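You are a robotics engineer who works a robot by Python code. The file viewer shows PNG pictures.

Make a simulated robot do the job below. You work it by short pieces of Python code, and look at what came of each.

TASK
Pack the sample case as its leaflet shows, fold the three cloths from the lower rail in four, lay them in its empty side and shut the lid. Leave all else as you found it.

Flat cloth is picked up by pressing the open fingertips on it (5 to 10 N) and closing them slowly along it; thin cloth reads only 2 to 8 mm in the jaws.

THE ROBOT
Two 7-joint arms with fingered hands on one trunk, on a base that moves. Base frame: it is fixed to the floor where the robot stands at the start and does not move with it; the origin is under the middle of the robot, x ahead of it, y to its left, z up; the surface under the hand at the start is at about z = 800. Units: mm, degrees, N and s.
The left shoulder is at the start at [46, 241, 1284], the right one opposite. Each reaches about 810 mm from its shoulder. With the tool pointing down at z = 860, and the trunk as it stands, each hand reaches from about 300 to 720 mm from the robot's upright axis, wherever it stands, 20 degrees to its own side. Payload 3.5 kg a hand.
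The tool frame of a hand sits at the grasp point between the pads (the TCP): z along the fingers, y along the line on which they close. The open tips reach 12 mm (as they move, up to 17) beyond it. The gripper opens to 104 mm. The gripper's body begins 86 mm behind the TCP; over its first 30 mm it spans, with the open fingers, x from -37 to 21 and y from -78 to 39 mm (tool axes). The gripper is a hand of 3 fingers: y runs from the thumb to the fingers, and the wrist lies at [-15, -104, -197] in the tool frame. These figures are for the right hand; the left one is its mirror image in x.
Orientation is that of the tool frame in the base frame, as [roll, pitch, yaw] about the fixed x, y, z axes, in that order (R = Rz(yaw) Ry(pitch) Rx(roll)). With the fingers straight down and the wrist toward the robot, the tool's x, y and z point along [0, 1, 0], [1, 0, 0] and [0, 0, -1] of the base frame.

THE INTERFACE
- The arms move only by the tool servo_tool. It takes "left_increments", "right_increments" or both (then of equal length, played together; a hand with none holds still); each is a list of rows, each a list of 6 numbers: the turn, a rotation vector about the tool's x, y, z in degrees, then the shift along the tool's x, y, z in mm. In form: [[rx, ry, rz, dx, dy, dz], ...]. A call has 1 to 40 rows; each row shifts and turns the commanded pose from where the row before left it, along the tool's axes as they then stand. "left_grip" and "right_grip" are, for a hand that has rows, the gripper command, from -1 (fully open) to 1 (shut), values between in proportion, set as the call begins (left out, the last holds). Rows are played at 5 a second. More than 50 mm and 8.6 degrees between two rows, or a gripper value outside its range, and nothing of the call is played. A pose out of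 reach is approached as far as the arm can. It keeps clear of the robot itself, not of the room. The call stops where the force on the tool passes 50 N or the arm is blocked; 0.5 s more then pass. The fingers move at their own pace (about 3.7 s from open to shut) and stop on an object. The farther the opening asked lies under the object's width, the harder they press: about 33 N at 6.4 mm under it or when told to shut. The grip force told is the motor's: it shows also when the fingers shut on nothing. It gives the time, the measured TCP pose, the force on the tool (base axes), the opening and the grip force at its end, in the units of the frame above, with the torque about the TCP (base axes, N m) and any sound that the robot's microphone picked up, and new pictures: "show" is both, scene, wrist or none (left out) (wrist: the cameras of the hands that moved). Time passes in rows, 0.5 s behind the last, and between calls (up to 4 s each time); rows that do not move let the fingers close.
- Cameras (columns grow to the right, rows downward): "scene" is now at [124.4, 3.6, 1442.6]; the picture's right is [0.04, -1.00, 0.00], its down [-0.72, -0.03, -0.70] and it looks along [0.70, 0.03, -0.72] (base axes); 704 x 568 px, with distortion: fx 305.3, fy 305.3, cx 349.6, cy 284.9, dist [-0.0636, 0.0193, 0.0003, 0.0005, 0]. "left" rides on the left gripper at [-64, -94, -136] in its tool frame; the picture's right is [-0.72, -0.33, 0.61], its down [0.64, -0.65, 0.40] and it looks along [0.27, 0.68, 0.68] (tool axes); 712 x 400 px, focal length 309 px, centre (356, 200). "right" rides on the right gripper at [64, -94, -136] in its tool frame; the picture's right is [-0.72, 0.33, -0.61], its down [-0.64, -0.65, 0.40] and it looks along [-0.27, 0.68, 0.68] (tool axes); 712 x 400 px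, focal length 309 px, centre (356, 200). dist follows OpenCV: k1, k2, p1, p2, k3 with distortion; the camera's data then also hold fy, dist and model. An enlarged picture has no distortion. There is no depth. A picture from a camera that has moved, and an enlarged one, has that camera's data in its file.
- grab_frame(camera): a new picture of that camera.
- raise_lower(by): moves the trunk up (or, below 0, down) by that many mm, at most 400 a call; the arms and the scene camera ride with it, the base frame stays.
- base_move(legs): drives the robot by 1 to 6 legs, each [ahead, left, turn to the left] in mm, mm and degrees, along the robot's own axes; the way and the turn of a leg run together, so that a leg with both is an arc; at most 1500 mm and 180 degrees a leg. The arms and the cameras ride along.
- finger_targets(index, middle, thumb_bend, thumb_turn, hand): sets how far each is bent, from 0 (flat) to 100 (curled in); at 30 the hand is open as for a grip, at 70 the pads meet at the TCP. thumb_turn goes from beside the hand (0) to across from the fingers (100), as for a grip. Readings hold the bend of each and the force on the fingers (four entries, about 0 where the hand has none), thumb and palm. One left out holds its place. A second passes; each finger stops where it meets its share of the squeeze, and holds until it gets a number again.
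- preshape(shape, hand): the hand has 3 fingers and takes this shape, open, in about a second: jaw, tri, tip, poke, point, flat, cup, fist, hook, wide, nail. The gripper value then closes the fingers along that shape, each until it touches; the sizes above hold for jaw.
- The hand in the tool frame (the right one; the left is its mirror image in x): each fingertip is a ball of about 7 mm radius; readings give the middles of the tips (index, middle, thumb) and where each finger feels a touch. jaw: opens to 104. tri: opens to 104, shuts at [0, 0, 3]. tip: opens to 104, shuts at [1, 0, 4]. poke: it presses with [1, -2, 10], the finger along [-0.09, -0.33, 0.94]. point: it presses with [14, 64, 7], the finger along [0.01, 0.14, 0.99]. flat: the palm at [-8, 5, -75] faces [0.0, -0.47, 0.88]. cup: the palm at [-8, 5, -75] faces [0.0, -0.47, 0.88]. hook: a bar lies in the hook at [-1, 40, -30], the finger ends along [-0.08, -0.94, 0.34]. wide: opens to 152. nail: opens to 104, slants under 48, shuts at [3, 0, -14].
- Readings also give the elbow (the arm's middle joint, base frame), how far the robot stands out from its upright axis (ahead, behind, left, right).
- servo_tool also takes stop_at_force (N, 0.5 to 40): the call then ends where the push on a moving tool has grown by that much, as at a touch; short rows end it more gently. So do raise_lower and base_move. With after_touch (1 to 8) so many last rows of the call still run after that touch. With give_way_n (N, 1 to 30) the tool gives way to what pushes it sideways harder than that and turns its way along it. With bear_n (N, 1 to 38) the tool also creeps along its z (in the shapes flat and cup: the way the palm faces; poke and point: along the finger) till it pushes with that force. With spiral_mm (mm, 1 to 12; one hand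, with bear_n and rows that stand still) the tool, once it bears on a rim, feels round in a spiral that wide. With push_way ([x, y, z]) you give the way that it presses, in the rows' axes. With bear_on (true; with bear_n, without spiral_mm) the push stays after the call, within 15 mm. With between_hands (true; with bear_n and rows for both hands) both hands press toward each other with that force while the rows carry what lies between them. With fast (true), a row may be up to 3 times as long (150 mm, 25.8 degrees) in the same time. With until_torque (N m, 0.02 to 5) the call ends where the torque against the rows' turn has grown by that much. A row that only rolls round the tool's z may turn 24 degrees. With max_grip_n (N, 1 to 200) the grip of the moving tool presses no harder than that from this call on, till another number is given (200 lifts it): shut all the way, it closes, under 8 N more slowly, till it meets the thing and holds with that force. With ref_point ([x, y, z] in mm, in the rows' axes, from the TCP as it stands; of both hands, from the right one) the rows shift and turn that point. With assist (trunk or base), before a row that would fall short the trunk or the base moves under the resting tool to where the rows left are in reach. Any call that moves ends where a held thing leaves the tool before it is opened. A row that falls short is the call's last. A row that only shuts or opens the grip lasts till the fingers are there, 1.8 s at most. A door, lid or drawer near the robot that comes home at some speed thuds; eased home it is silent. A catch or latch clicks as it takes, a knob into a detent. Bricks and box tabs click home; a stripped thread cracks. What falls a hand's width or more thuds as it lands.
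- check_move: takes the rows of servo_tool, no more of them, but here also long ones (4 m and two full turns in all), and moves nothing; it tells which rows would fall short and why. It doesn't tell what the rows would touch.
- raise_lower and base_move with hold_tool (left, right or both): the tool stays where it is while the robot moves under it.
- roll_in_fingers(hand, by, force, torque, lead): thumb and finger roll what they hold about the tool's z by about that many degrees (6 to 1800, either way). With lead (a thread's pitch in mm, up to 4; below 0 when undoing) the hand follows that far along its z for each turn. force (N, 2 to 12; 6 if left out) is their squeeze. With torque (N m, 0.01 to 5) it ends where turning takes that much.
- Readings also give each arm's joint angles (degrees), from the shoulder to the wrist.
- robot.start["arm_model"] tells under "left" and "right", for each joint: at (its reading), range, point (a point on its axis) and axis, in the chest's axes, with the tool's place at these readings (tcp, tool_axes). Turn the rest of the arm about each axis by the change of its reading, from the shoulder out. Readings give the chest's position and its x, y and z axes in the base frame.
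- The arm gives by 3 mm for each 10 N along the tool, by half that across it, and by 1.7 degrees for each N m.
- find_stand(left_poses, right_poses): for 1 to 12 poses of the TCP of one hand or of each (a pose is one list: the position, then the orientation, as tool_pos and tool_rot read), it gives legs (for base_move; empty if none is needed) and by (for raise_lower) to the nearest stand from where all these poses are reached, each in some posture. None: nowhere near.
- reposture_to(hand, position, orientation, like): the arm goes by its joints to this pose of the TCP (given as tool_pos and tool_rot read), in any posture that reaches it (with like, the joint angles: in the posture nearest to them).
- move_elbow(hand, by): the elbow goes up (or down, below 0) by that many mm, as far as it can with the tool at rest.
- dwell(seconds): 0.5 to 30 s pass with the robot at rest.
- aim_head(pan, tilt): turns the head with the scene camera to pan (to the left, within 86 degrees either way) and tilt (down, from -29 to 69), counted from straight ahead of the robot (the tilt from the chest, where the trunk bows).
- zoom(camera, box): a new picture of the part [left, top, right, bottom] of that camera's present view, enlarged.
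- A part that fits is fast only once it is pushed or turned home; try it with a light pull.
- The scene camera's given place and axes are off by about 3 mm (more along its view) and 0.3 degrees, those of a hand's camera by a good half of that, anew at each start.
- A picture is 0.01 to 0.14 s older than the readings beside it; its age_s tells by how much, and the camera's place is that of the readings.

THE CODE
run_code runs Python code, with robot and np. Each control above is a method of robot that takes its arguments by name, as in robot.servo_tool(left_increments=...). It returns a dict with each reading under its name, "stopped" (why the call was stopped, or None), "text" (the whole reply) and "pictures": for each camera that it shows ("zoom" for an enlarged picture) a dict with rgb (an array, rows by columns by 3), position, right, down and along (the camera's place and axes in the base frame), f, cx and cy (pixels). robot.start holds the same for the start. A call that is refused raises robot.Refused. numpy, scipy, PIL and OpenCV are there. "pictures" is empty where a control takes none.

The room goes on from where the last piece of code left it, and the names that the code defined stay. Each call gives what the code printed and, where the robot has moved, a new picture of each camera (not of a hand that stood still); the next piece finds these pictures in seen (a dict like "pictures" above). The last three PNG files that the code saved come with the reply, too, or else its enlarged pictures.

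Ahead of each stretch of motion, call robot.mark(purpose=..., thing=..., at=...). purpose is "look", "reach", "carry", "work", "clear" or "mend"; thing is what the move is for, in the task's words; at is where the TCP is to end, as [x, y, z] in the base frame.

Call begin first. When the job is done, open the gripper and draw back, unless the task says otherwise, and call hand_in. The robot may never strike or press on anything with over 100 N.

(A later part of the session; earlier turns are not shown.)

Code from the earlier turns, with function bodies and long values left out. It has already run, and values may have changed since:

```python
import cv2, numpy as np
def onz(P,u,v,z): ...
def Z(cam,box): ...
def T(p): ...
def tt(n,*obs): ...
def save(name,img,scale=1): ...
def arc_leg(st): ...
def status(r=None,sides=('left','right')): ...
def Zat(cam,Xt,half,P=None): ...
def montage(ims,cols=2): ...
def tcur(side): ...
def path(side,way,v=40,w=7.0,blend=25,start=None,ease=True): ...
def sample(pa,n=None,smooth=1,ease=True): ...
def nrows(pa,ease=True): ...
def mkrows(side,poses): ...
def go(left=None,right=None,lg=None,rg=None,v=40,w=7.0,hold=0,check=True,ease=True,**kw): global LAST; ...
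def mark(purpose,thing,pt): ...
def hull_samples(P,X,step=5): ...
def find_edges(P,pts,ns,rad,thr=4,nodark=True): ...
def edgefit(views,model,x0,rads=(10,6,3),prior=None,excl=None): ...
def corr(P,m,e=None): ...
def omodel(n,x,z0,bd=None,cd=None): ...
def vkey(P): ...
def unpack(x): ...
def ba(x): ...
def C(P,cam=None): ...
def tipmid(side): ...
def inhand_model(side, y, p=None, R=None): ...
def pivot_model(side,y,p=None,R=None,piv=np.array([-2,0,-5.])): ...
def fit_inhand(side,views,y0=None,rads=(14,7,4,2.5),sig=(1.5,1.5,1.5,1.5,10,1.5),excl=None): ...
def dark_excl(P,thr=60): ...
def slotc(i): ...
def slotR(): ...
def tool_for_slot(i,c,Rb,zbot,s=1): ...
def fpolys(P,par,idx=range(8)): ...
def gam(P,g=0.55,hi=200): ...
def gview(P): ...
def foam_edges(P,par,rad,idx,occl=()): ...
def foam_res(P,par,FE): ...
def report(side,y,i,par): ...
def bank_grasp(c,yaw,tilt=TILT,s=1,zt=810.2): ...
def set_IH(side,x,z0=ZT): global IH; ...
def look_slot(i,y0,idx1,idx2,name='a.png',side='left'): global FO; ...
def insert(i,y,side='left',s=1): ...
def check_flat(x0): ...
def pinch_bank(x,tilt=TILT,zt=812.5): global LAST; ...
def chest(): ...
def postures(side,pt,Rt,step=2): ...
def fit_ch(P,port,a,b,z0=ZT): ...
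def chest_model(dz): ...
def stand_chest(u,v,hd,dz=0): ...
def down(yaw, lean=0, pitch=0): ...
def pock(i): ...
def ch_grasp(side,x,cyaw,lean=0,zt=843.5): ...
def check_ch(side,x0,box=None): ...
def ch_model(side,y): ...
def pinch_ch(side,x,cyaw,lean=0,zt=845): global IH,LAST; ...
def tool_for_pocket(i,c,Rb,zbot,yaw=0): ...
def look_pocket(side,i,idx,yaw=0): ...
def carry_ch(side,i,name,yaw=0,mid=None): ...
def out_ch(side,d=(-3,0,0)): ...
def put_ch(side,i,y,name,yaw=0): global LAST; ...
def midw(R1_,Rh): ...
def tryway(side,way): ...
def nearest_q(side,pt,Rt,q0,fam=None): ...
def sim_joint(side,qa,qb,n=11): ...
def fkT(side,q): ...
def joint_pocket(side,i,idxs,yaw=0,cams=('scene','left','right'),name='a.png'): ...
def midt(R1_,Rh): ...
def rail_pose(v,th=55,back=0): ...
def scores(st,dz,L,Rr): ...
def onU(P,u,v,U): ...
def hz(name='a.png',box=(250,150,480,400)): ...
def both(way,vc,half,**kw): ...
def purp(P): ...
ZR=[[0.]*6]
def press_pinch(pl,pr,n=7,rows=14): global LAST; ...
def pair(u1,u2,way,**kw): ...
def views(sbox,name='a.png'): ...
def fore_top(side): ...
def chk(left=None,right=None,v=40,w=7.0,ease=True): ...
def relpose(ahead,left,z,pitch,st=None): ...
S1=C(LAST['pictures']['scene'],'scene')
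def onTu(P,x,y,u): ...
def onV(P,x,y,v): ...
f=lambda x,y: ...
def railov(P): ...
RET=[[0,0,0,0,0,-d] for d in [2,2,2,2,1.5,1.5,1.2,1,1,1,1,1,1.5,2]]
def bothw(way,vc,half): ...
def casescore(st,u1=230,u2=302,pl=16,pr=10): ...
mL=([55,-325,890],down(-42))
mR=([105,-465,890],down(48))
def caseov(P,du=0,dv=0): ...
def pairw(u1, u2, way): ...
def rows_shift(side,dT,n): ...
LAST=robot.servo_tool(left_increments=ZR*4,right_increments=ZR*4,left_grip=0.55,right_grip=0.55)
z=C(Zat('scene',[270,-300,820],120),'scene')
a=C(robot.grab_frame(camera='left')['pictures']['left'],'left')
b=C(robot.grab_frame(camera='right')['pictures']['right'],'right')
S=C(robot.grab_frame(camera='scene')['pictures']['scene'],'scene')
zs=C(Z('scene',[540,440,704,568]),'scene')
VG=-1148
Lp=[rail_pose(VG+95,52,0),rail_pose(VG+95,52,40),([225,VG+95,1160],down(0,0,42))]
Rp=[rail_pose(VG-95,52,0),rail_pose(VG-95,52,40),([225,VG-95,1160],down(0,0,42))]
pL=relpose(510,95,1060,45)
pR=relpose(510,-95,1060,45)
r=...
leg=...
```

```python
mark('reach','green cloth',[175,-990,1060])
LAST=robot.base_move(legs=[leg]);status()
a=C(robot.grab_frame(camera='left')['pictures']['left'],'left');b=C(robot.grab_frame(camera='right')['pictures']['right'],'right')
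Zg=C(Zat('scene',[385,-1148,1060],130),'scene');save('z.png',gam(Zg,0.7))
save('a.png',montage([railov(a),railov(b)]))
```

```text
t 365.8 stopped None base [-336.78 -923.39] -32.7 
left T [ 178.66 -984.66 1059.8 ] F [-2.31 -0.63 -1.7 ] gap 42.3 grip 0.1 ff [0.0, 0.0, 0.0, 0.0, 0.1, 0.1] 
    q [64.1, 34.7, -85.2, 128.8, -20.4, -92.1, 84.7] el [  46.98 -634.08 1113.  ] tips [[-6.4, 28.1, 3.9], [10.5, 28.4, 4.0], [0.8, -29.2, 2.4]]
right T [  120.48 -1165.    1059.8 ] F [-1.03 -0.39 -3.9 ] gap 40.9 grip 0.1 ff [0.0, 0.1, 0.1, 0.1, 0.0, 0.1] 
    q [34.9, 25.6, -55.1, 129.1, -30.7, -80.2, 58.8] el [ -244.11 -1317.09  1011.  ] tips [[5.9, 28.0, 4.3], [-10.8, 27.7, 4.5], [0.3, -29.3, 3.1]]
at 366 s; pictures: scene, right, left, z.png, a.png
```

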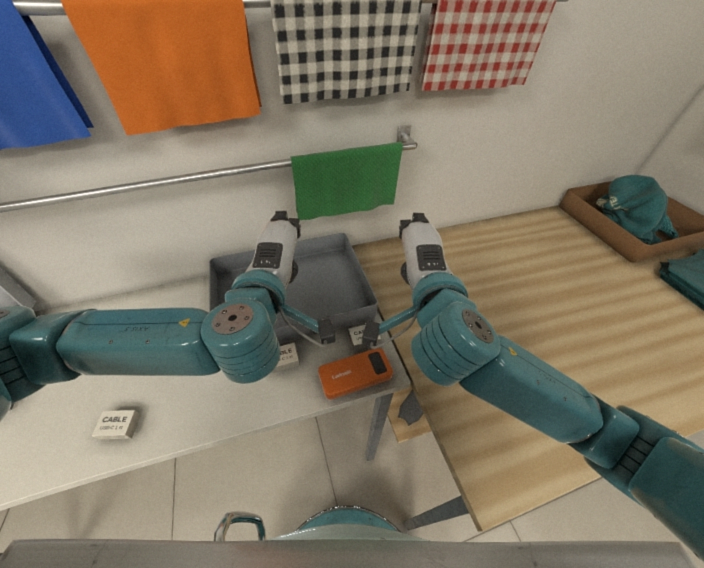

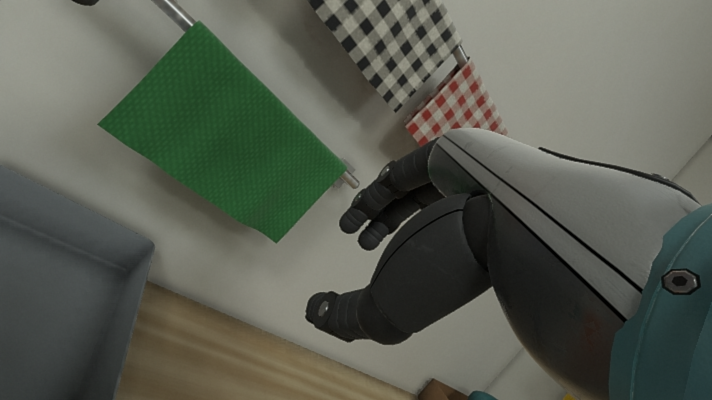

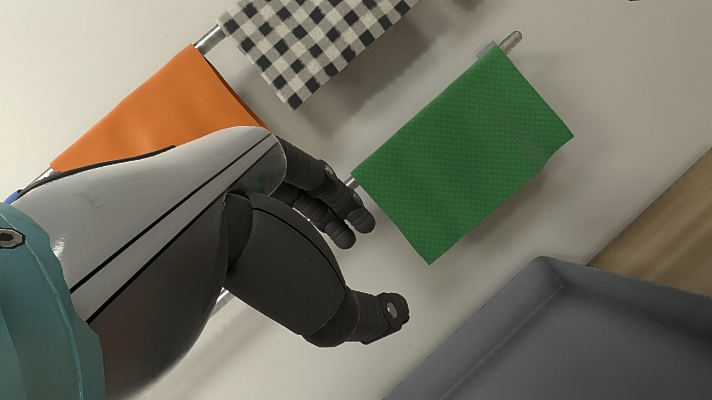

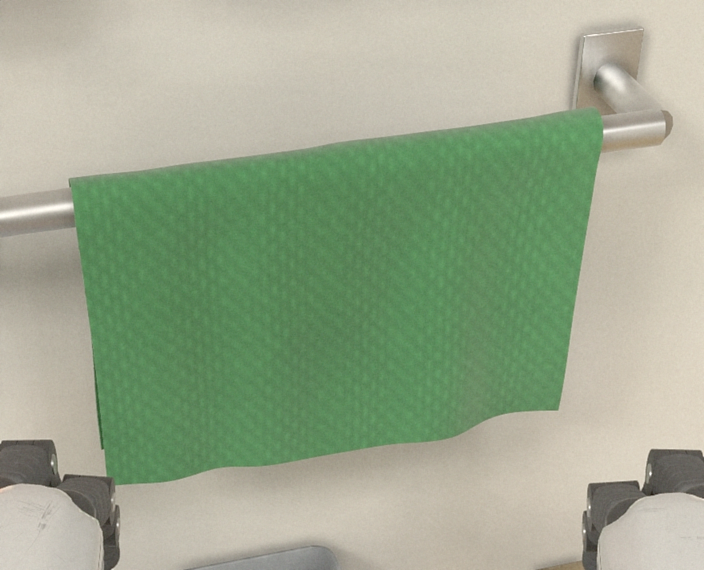

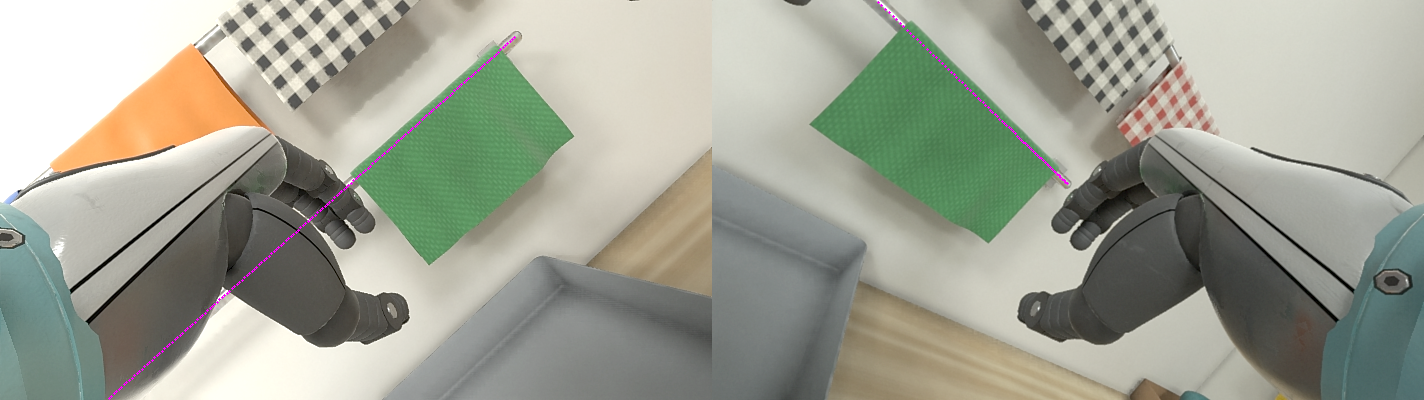

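```python
print('ends',onU(Zg,74,205,382),onU(Zg,602,130,382),'rail',onU(Zg,20,197,390),onU(Zg,20,234,390),onU(Zg,630,114,390),onU(Zg,630,148,390))
tt('LB',(a,429,265),(b,97,124));tt('RB',(a,574,137),(b,277,243),(Zg,559,410))
print('back hem L',onU(Zg,101,448,398))
print('bracket',onU(Zg,608,75,448),onU(Zg,650,110,400))
tt('check hem L',(a,295,110),(S1,385,142)) if False else None
print('checked hem',onU(a,295,110,380),onU(b,398,111,380))
```

```text
ends [  382.   -1027.59  1115.26] [  382.   -1271.6   1116.53] rail [  390.   -1006.32  1117.98] [  390.   -1003.65  1101.93] [  390.   -1289.01  1118.37] [  390.   -1291.68  1102.24]
LB [  368.12 -1022.63   976.69] [0.0, 0.0]
RB [  381.73 -1265.96   969.33] [0.9, 2.2, 2.3]
back hem L [  398.   -1025.5    982.41]
bracket [  448.   -1304.88  1111.74] [  400.   -1304.62  1114.25]
checked hem [  380.   -1027.42  1222.4 ] [  380.   -1264.58  1228.73]
at 366 s; pictures: none, as the robot has not moved
```

```python
VC=-1149.5;TH=42
mark('reach','green cloth',rail_pose(VC+95,TH,0)[0])
r=go(left=[rail_pose(VC+95,TH,42)],right=[rail_pose(VC-95,TH,42)],lg=0.2,rg=0.2,v=35)
if r:
    status()
    a=C(robot.grab_frame(camera='left')['pictures']['left'],'left');b=C(robot.grab_frame(camera='right')['pictures']['right'],'right')
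    save('a.png',montage([railov(a),railov(b)]))
```

```text
t 368.0 stopped None base [-336.89 -923.74] -32.7 
left T [  359.46 -1055.14  1144.8 ] F [-2.89 -0.79 -1.7 ] gap 42.3 grip 0.1 ff [0.0, 0.1, 0.1, 0.0, 0.0, 0.0] 
    q [80.9, 9.8, -72.9, 76.0, -4.9, -82.0, 77.9] el [  73.84 -773.95 1181.  ] tips [[-6.4, 28.1, 3.9], [10.5, 28.4, 4.0], [0.8, -29.2, 2.4]]
right T [  360.14 -1245.2   1145.3 ] F [-0.98 -0.58 -3.9 ] gap 40.9 grip 0.1 ff [0.1, 0.0, 0.0, 0.0, 0.1, 0.0] 
    q [73.8, 18.8, -52.8, 66.2, 23.5, -33.2, 33.4] el [ -113.95 -1322.96  1157.  ] tips [[5.9, 28.0, 4.3], [-10.8, 27.7, 4.5], [0.3, -29.3, 3.1]]
at 368 s; pictures: scene, right, left, a.png
```

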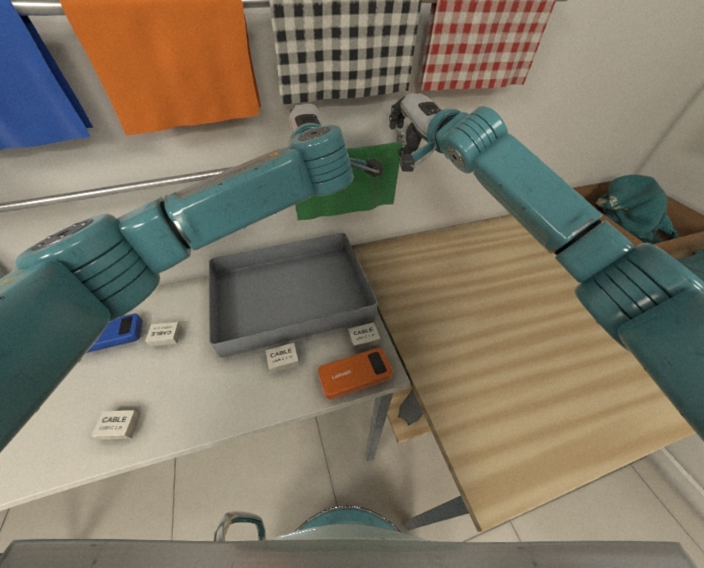

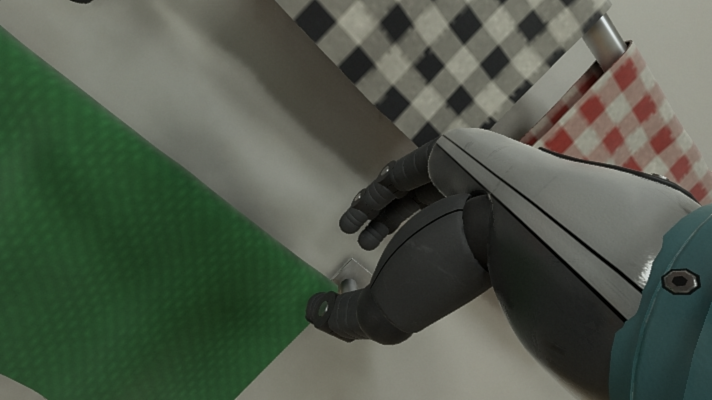

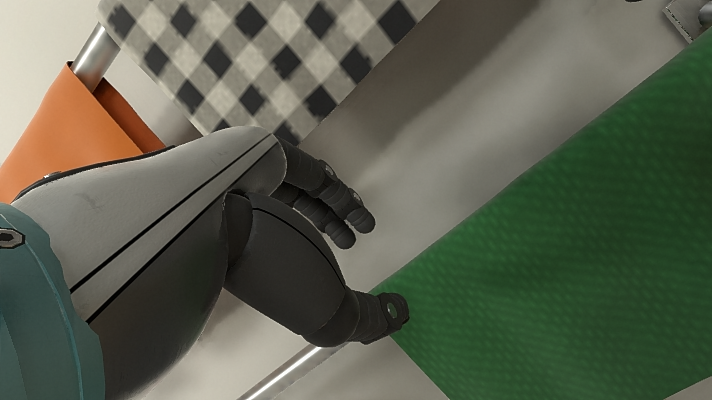

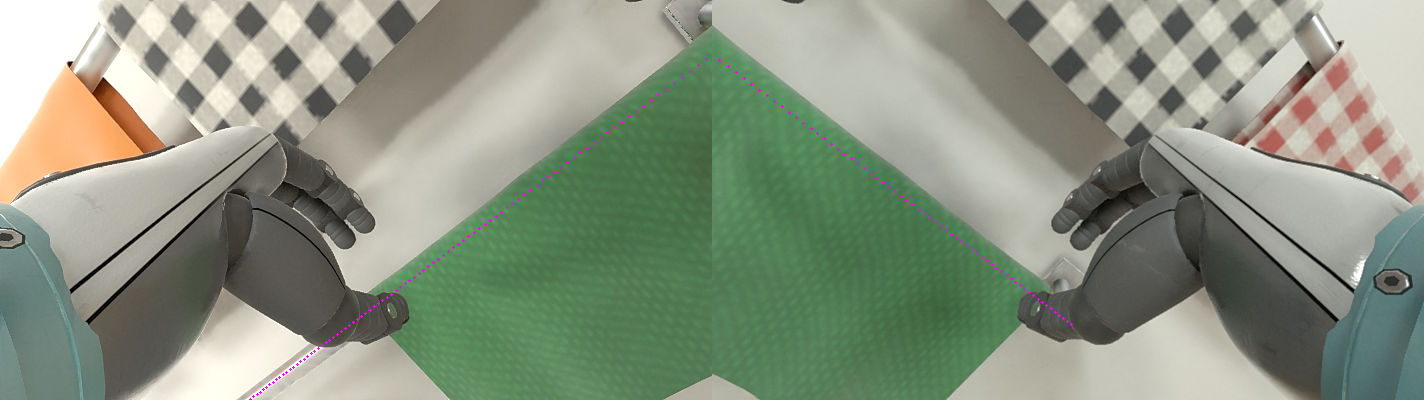

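```python
r=go(left=[rail_pose(VC+95,TH,0)],right=[rail_pose(VC-95,TH,0)],v=12,stop_at_force=6)
status()
if not LAST['stopped']:
    mark('work','green cloth',rail_pose(VC+95,TH,22)[0])
    LAST=robot.servo_tool(left_increments=ZR*6,right_increments=ZR*6,left_grip=1,right_grip=1,max_grip_n=4);status()
    hz('z.png')
    if not LAST['stopped'] and min(LAST['left_finger_gap'],LAST['right_finger_gap'])>4:
        LAST=robot.servo_tool(left_increments=RET,right_increments=RET,max_grip_n=8);status()
        hz()
```

```text
t 370.2 stopped None base [-336.89 -923.74] -32.7 
left T [  387.49 -1054.53  1112.9 ] F [-2.44 -0.56 -1.  ] gap 42.3 grip 0.1 ff [0.0, 0.1, 0.0, 0.1, 0.0, 0.0] 
    q [78.9, 8.1, -73.4, 66.9, -7.4, -74.1, 80.4] el [  69.64 -781.32 1170.  ] tips [[-6.4, 28.1, 3.9], [10.5, 28.4, 4.0], [0.8, -29.2, 2.4]]
right T [  386.46 -1245.16  1112.6 ] F [-0.81 -0.84 -3.2 ] gap 40.9 grip 0.1 ff [0.0, 0.0, 0.1, 0.0, 0.0, 0.0] 
    q [74.6, 13.0, -54.1, 52.4, 24.0, -24.2, 30.7] el [  -98.53 -1295.93  1158.  ] tips [[5.9, 28.0, 4.3], [-10.8, 27.7, 4.5], [0.3, -29.3, 3.1]]
t 373.0 stopped None base [-336.89 -923.74] -32.7 
left T [  387.95 -1054.3   1115.5 ] F [-0.17 -0.88  2.3 ] gap 8.8 grip 4.0 ff [0.0, 0.0, 0.1, 0.1, 0.2, 0.1] 
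    q [79.0, 8.1, -73.4, 66.9, -7.5, -74.0, 80.4] el [  69.64 -781.32 1171.  ] tips [[-5.7, 10.7, 4.9], [11.7, 12.0, 5.2], [0.2, -19.1, 4.7]]
right T [  386.35 -1244.77  1114.2 ] F [-0.59 -0.89 -0.9 ] gap 12.2 grip 4.3 ff [0.1, 0.1, 0.0, 0.0, 0.0, 0.0] 
    q [74.7, 13.0, -54.1, 52.5, 24.0, -24.3, 30.7] el [  -98.27 -1296.9   1158.  ] tips [[5.7, 14.7, 4.3], [-11.1, 14.4, 4.5], [0.5, -17.0, 2.7]]
t 376.5 stopped None base [-336.89 -923.74] -32.7 
left T [  373.9 -1054.1  1128.5] F [-1.69 -0.26 -2.6 ] gap 5.9 grip 8.1 ff [0.0, 0.0, 0.0, 0.1, 0.0, 0.0] 
    q [80.0, 9.4, -73.7, 71.7, -5.8, -78.0, 79.5] el [  72.18 -775.44 1177.  ] tips [[-6.0, 5.0, 4.4], [10.6, 6.1, 3.2], [-0.9, -9.9, 1.0]]
right T [  372.7  -1244.88  1128.2 ] F [-0.59 -0.89 -4.  ] gap 9.2 grip 8.4 ff [0.0, 0.1, 0.1, 0.0, 0.0, 0.1] 
    q [74.0, 16.4, -54.1, 60.1, 23.1, -28.7, 33.7] el [ -107.64 -1311.9   1157.  ] tips [[5.9, 8.7, 2.9], [-10.2, 7.8, 2.2], [1.1, -6.8, 0.9]]
at 377 s; pictures: scene, right, left, z.png, a.png
```

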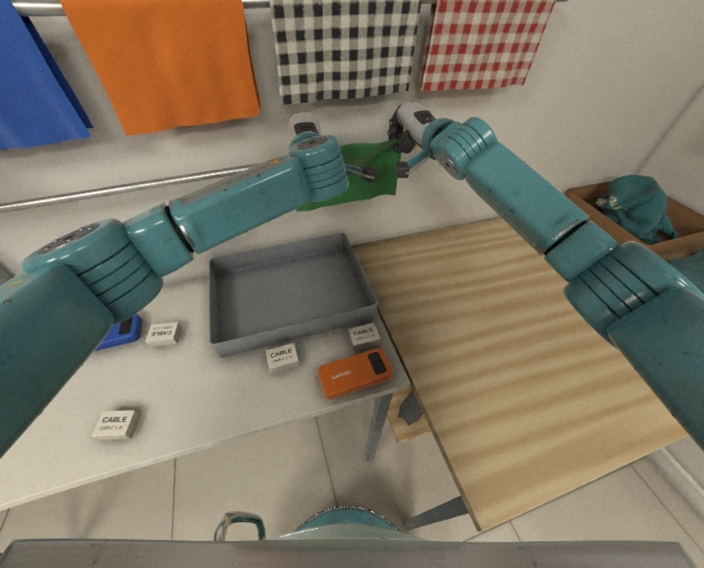

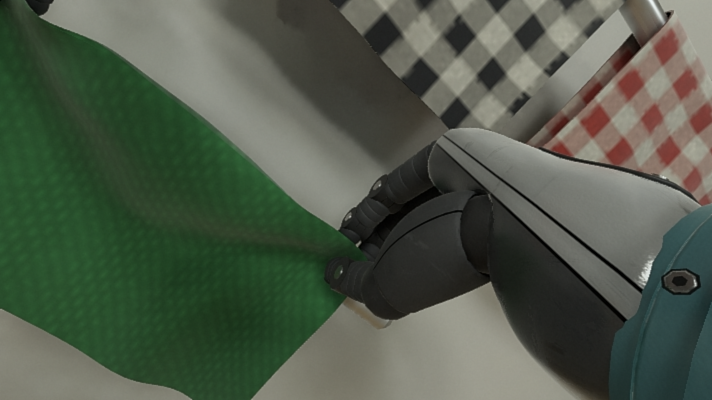

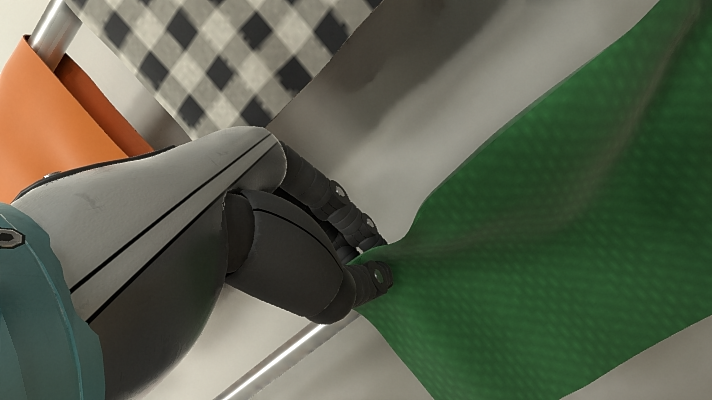

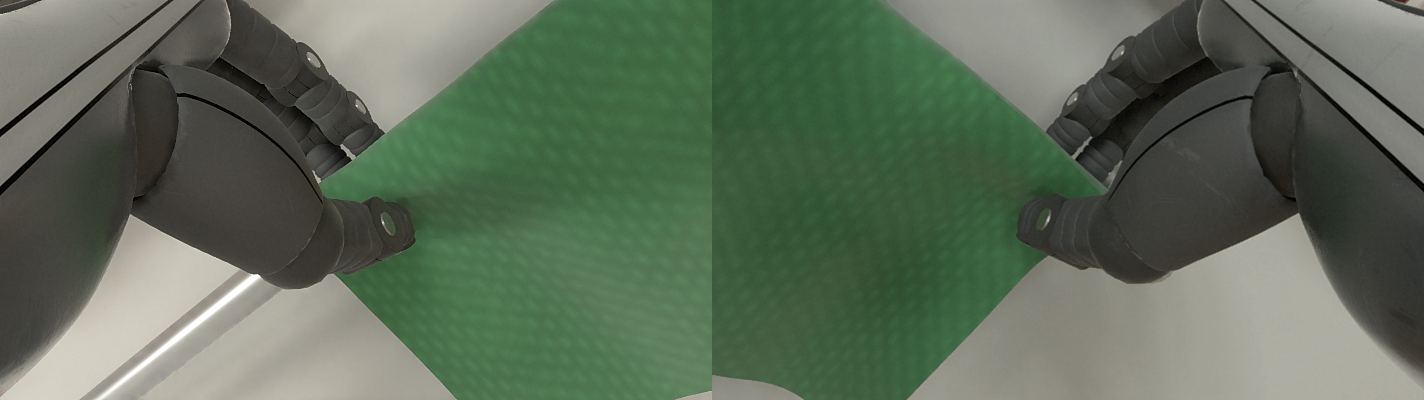

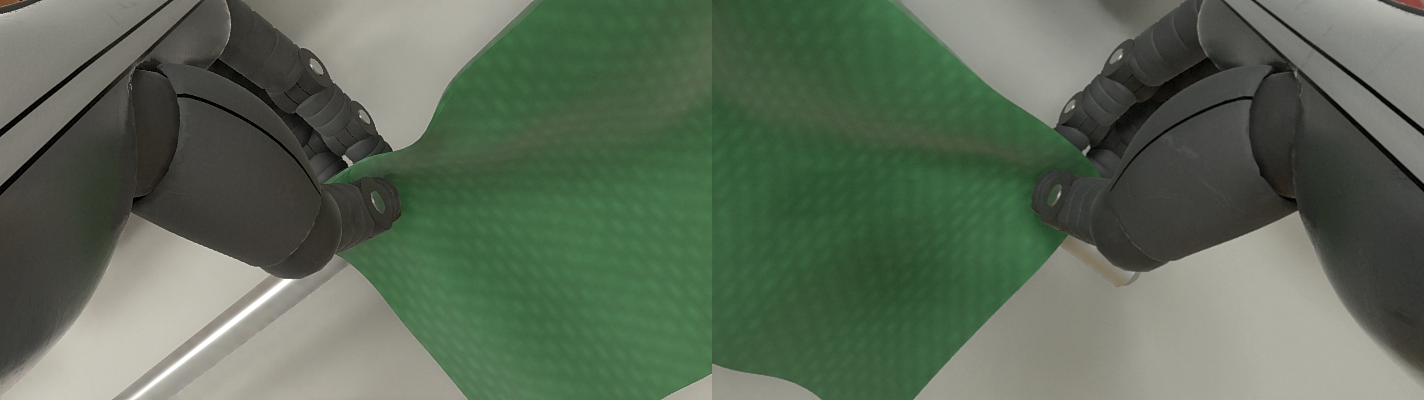

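```python
def bothy(way,half):
    L=[];Rr=[]
    for u,v,z_,yaw,pit,sp in way:
        l=np.array([-np.sin(np.radians(yaw)),np.cos(np.radians(yaw)),0])*half;c=np.array([u,v,z_],float)
        L.append((c+l,down(yaw,0,pit),sp));Rr.append((c-l,down(yaw,0,pit),sp))
    return dict(left=L,right=Rr)
mark('carry','green cloth',[123,-968,1000])
r=go(**bothy([(337,VC,1152,0,44,12),(285,VC,1168,0,44,18),(225,VC+12,1160,-4,40,20),(155,-1100,1095,-11,27,25),(94.4,-1058.9,1000,-17.4,10,25)],95.5),max_grip_n=20,hold=2)
if r:
    status()
    a=C(robot.grab_frame(camera='left')['pictures']['left'],'left');b=C(robot.grab_frame(camera='right')['pictures']['right'],'right')
    save('a.png',montage([gam(a,0.6),gam(b,0.6)]))
    leg=arc_leg((-467,-402,-15.3));print(leg)
    x,y,h=LAST['robot x, y, heading'];b0=T([x,y,0])
    for f_ in (0.25,0.5,0.75,1):
        t=np.radians(leg[2]*f_);V=np.array([[np.sin(t),-(1-np.cos(t))],[1-np.cos(t),np.sin(t)]])/t
        d=V@np.array(leg[:2])*f_;a_=np.radians(h+15.3);p=b0[:2]+np.array([[np.cos(a_),-np.sin(a_)],[np.sin(a_),np.cos(a_)]])@d;print(p,p+452*np.array([np.cos(a_+t),np.sin(a_+t)]))
```

```text
t 381.5 stopped None base [-336.89 -923.74] -32.7 
left T [ 122.93 -969.32  999.9 ] F [-0.03  0.1  -0.5 ] gap 0.0 grip 20.3 ff [0.1, 0.1, 0.0, 0.1, 0.1, 0.1] 
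    q [58.9, 30.9, -68.3, 128.9, 17.3, -101.6, 74.1] el [  40.06 -650.48 1095.  ] tips [[-5.7, 4.0, 4.3], [10.0, 4.3, 3.4], [-1.3, -8.1, 2.5]]
right T [   66.66 -1149.03   998.8 ] F [ 0.18 -0.26 -0.7 ] gap 4.1 grip 19.9 ff [0.0, 0.0, 0.0, 0.0, 0.1, 0.1] 
    q [48.0, 26.8, -57.0, 129.2, 10.6, -103.7, 63.1] el [ -200.24 -1337.23  1053.  ] tips [[4.9, 8.4, 2.7], [-11.0, 4.9, 2.2], [0.0, -5.7, 1.3]]
[-208.3295909284656, 497.96394047259656, 17.400000000000006]
[-354.45 -789.97] [  85.88 -892.03]
[-382.1  -657.92] [  64.7  -726.29]
[-419.69 -528.35] [  31.01 -562.63]
[-467. -402.] [ -15. -402.]
at 382 s; pictures: scene, right, left, a.png
```

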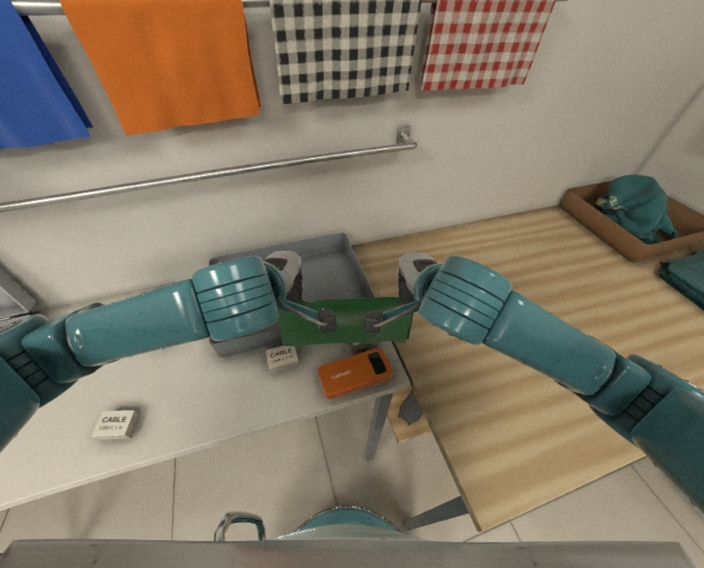

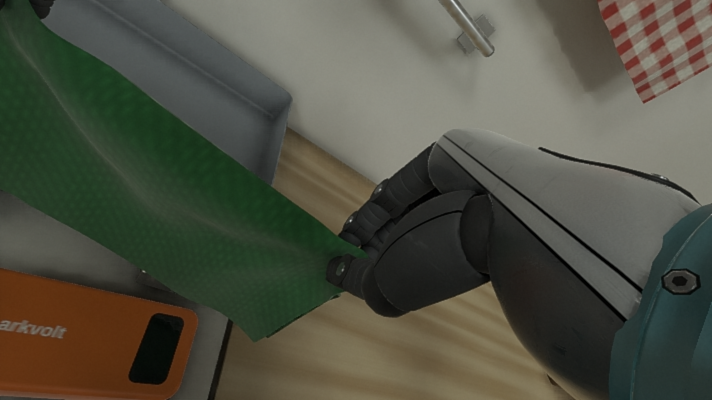

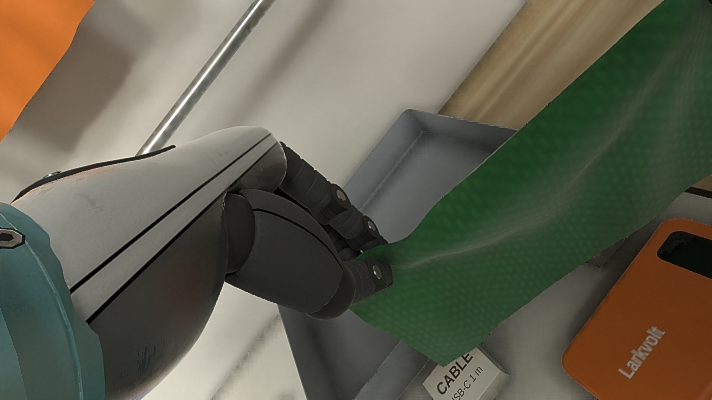

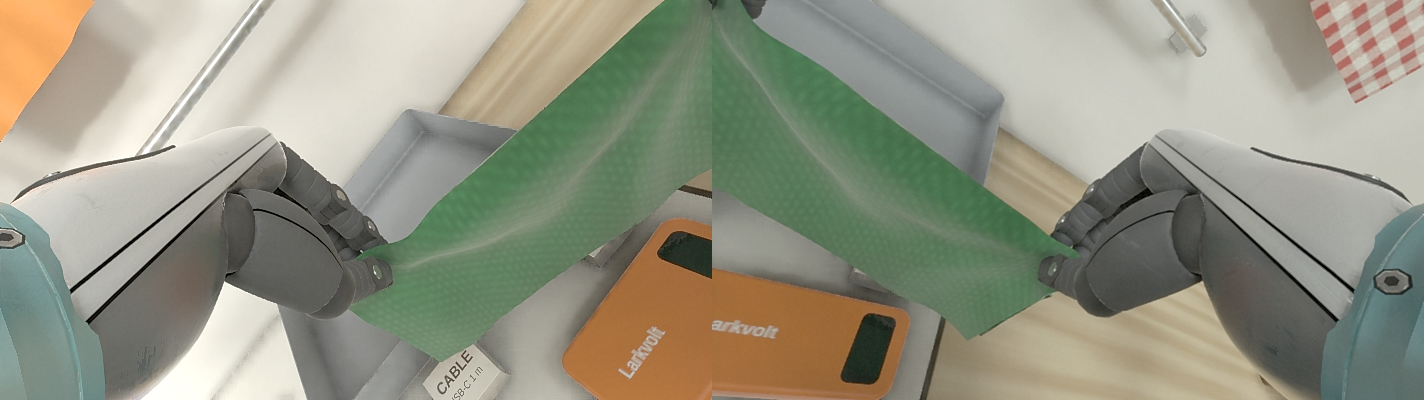

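```python
mark('carry','green cloth',[-15,-305,1000])
LAST=robot.base_move(legs=[leg]);status()
a=C(robot.grab_frame(camera='left')['pictures']['left'],'left');b=C(robot.grab_frame(camera='right')['pictures']['right'],'right');S=C(Z('scene',[250,270,450,370]),'scene')
save('a.png',montage([gam(a,0.6),gam(b,0.6),gam(S,0.6)]))
```

```text
t 384.9 stopped None base [-468.17 -402.19] -15.0 
left T [ -14.93 -305.46 1000.  ] F [-0.82 -0.02 -1.1 ] gap 0.0 grip 20.5 ff [0.1, 0.1, 0.1, 0.0, 0.1, 0.1] 
    q [58.9, 30.9, -68.3, 128.9, 17.3, -101.6, 74.1] el [-189.86  -26.02 1095.  ] tips [[-6.7, 2.9, 4.3], [10.8, 3.1, 2.9], [-1.3, -8.1, 2.5]]
right T [ -13.83 -493.65  998.9 ] F [ 0.07  0.12 -0.8 ] gap 4.1 grip 20.5 ff [0.1, 0.0, 0.0, 0.0, 0.0, 0.0] 
    q [48.0, 26.8, -57.0, 129.2, 10.6, -103.7, 63.0] el [-211.66 -753.56 1053.  ] tips [[4.9, 8.4, 2.7], [-11.0, 4.9, 2.2], [0.0, -5.7, 1.3]]
at 385 s; pictures: scene, right, left, a.png
```

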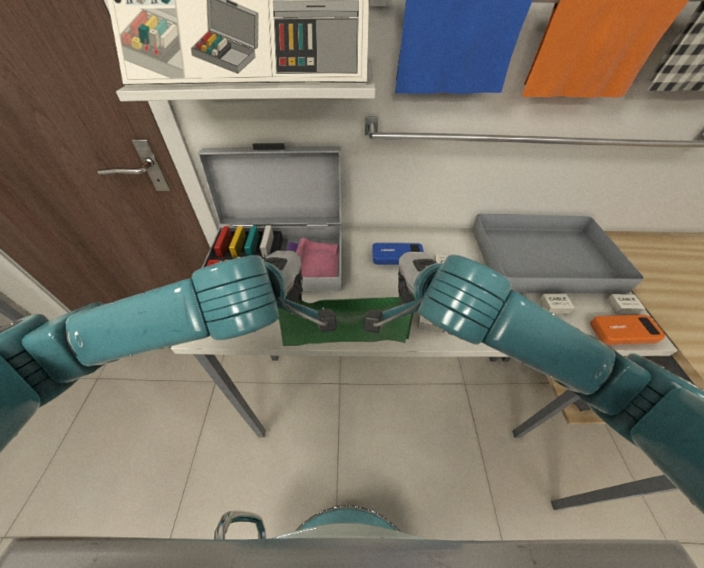

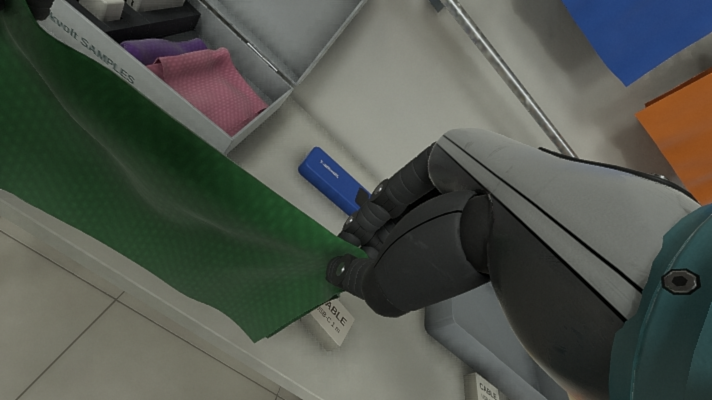

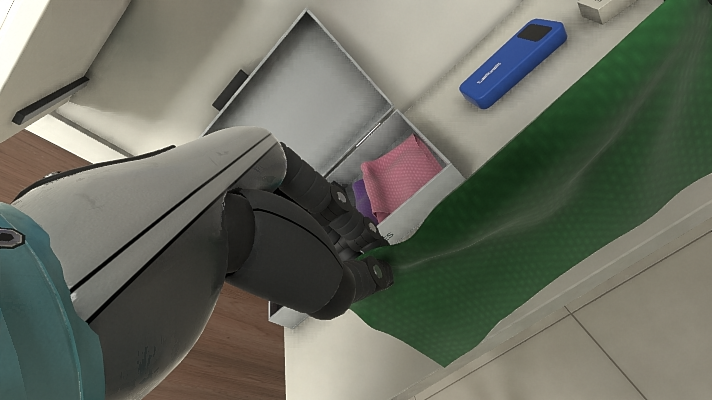

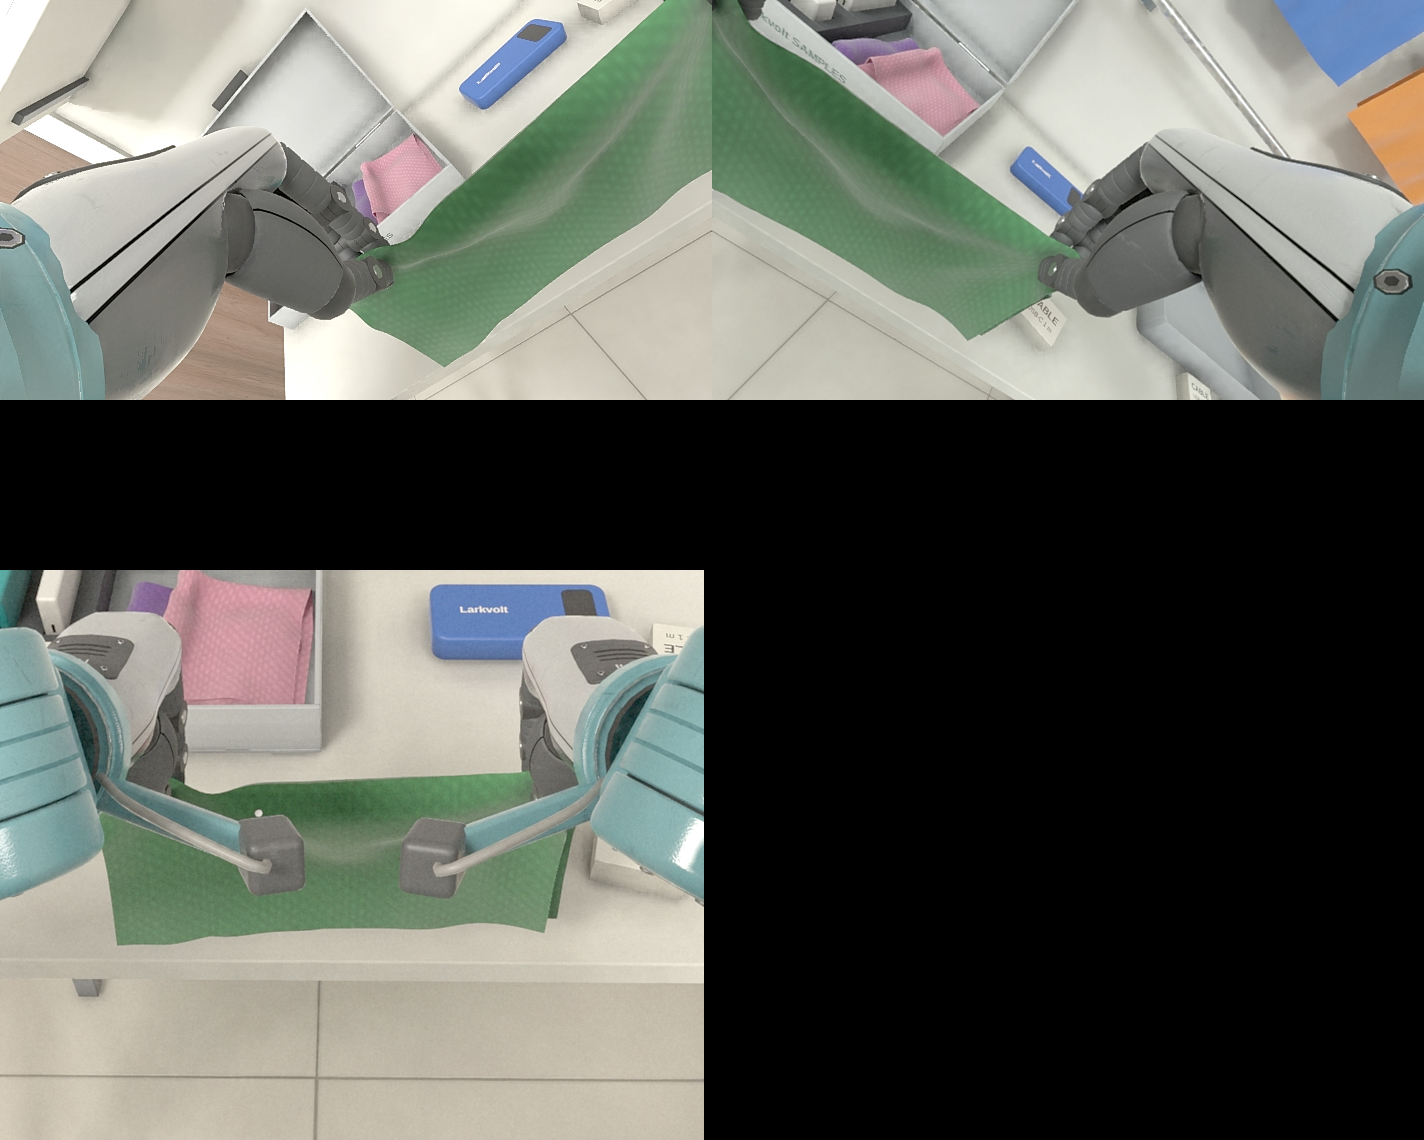

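```python
tt('L front',(a,445,367),(S,117,375));tt('R front',(b,256,341),(S,544,362));tt('R back',(b,268,336),(S,556,348))
VL=-399.5
mark('work','green cloth',[120,VL+95.5,825])
r=go(**bothw([(-32,950,10,22),(-29,915,10,16),(22,888,10,16),(75,852,11,16),(110,831,13,12),(120,825,13,8)],VL,95.3),hold=2)
status()
a=C(robot.grab_frame(camera='left')['pictures']['left'],'left');b=C(robot.grab_frame(camera='right')['pictures']['right'],'right');S=C(Zat('scene',[60,-400,805],130),'scene')
save('a.png',montage([gam(a,0.6),gam(b,0.6),gam(S,0.7)]))
```

```text
L front [ -29.31 -270.12  871.71] [0.2, 0.2]
R front [  -5.83 -518.85  849.57] [0.3, 0.3]
R back [   4.03 -527.22  848.95] [0.6, 0.6]
t 390.0 stopped None base [-468.37 -401.83] -15.0 
left T [ 119.82 -303.44  825.5 ] F [-0.82 -1.16  0.1 ] gap 0.0 grip 19.9 ff [0.1, 0.0, 0.0, 0.1, 0.0, 0.0] 
    q [53.0, 21.1, -75.3, 79.7, 3.6, -58.5, 74.4] el [-195.35  -74.18 1057.  ] tips [[-6.7, 2.9, 4.3], [10.8, 3.1, 2.9], [-1.3, -8.1, 2.5]]
right T [ 120.22 -494.4   825.1 ] F [-0.42  0.4  -1.  ] gap 4.1 grip 19.8 ff [0.0, 0.0, 0.0, 0.0, 0.0, 0.0] 
    q [45.5, 19.1, -63.4, 80.1, -0.6, -58.9, 65.5] el [-213.56 -712.51 1032.  ] tips [[4.9, 8.4, 2.7], [-11.0, 4.9, 2.2], [0.0, -5.7, 1.3]]
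at 390 s; pictures: scene, right, left, a.png
```

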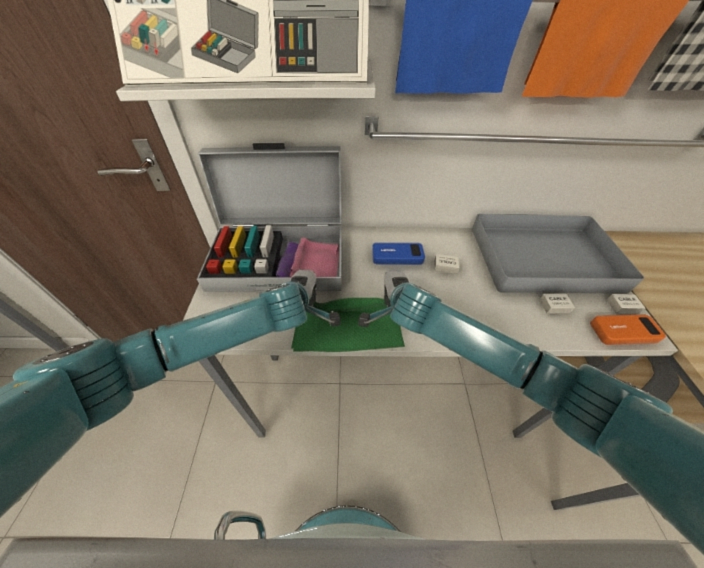

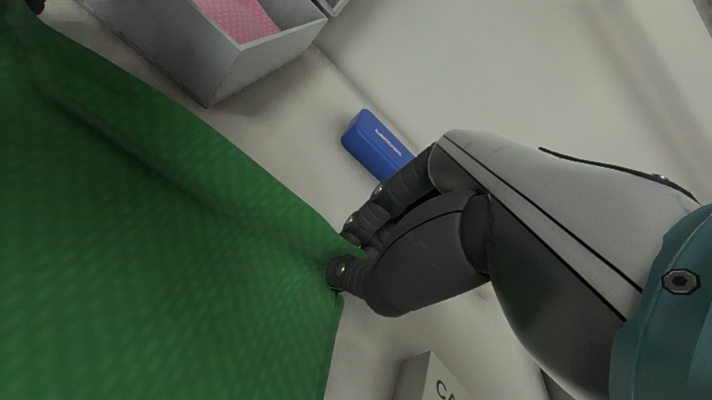

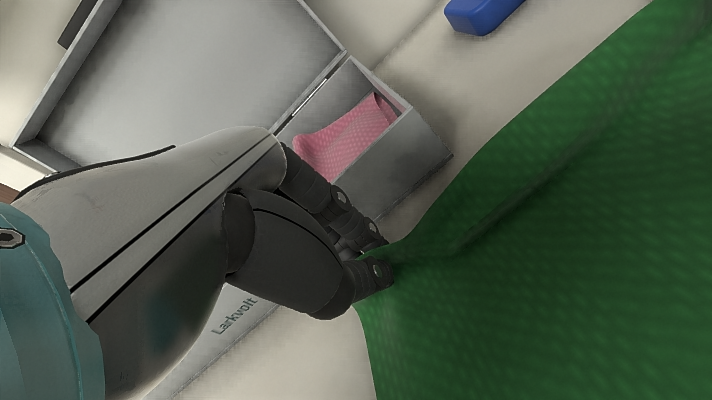

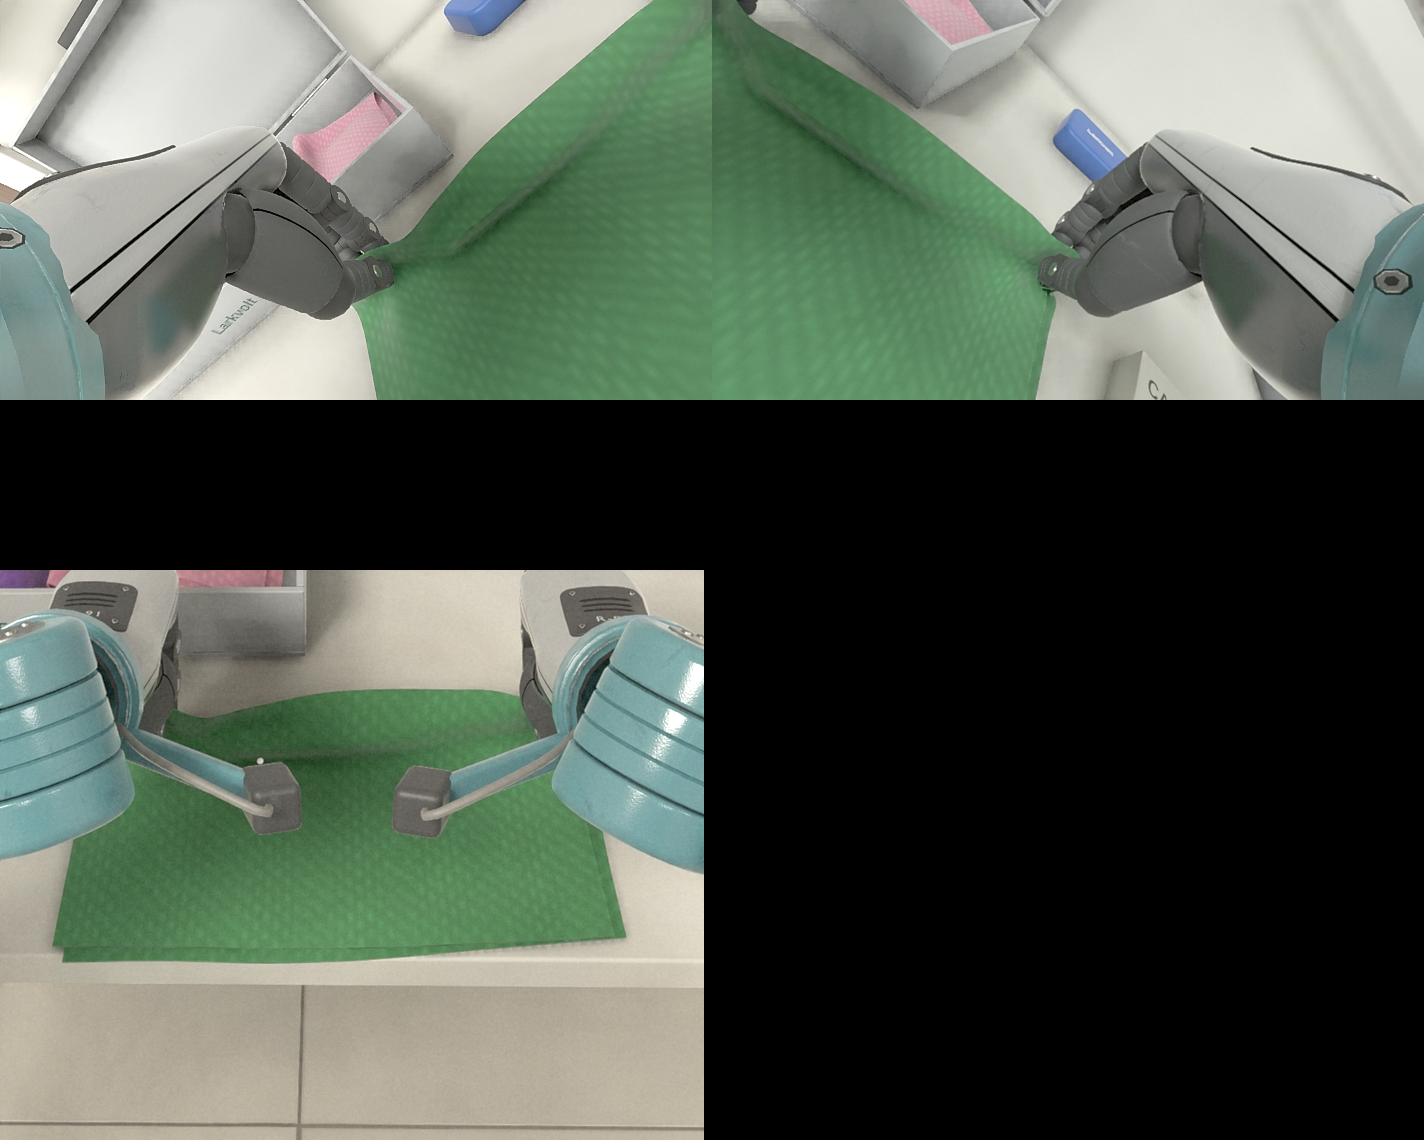

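```python
mark('clear','green cloth',mL[0])
LAST=robot.servo_tool(left_increments=ZR*4,right_increments=ZR*4,left_grip=0.58,right_grip=0.58);status()
r=go(left=[([114,VL+95.5,858],down(0,0,10),12),mL],right=[([114,VL-95.5,858],down(0,0,10),12),mR],w=8)
status()
S=C(Zat('scene',[70,-400,805],130),'scene');save('z.png',gam(S,0.7))
```

```text
t 392.2 stopped None base [-468.37 -401.83] -15.0 
left T [ 119.86 -304.36  825.5 ] F [-1.17 -0.63 -0.6 ] gap 23.8 grip 0.2 ff [0.0, 0.0, 0.1, 0.0, 0.1, 0.1] 
    q [53.0, 21.0, -75.3, 79.6, 3.5, -58.5, 74.4] el [-196.05  -75.41 1057.  ] tips [[-6.3, 17.2, 3.8], [10.5, 18.2, 4.0], [-0.3, -19.8, 2.9]]
right T [ 120.4  -494.66  825.2 ] F [-0.5  -0.45 -1.2 ] gap 21.6 grip 0.1 ff [0.0, 0.1, 0.0, 0.1, 0.0, 0.0] 
    q [45.5, 19.1, -63.4, 80.1, -0.6, -58.9, 65.5] el [-213.56 -712.51 1032.  ] tips [[5.5, 18.1, 4.1], [-11.1, 17.8, 3.3], [0.4, -18.8, 2.7]]
t 394.7 stopped None base [-468.37 -401.83] -15.0 
left T [  55.22 -324.63  890.1 ] F [-0.72  0.74 -0.2 ] gap 23.6 grip 0.0 ff [0.0, 0.0, 0.1, 0.0, 0.0, 0.0] 
    q [68.3, 32.5, -82.6, 92.7, 52.7, -49.0, 23.6] el [-173.99  -19.61 1129.  ] tips [[-6.3, 17.2, 3.8], [10.5, 18.2, 4.0], [-0.3, -19.8, 2.9]]
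right T [ 104.3  -465.37  890.7 ] F [ 0.15 -0.17  0.  ] gap 21.6 grip 0.0 ff [0.0, 0.0, 0.1, 0.0, 0.0, 0.1] 
    q [64.1, 24.6, -69.8, 75.7, 62.3, -51.2, -1.9] el [-163.69 -739.4  1109.  ] tips [[5.5, 18.1, 4.1], [-11.1, 17.8, 3.3], [0.4, -18.8, 2.7]]
at 395 s; pictures: scene, right, left, z.png
```

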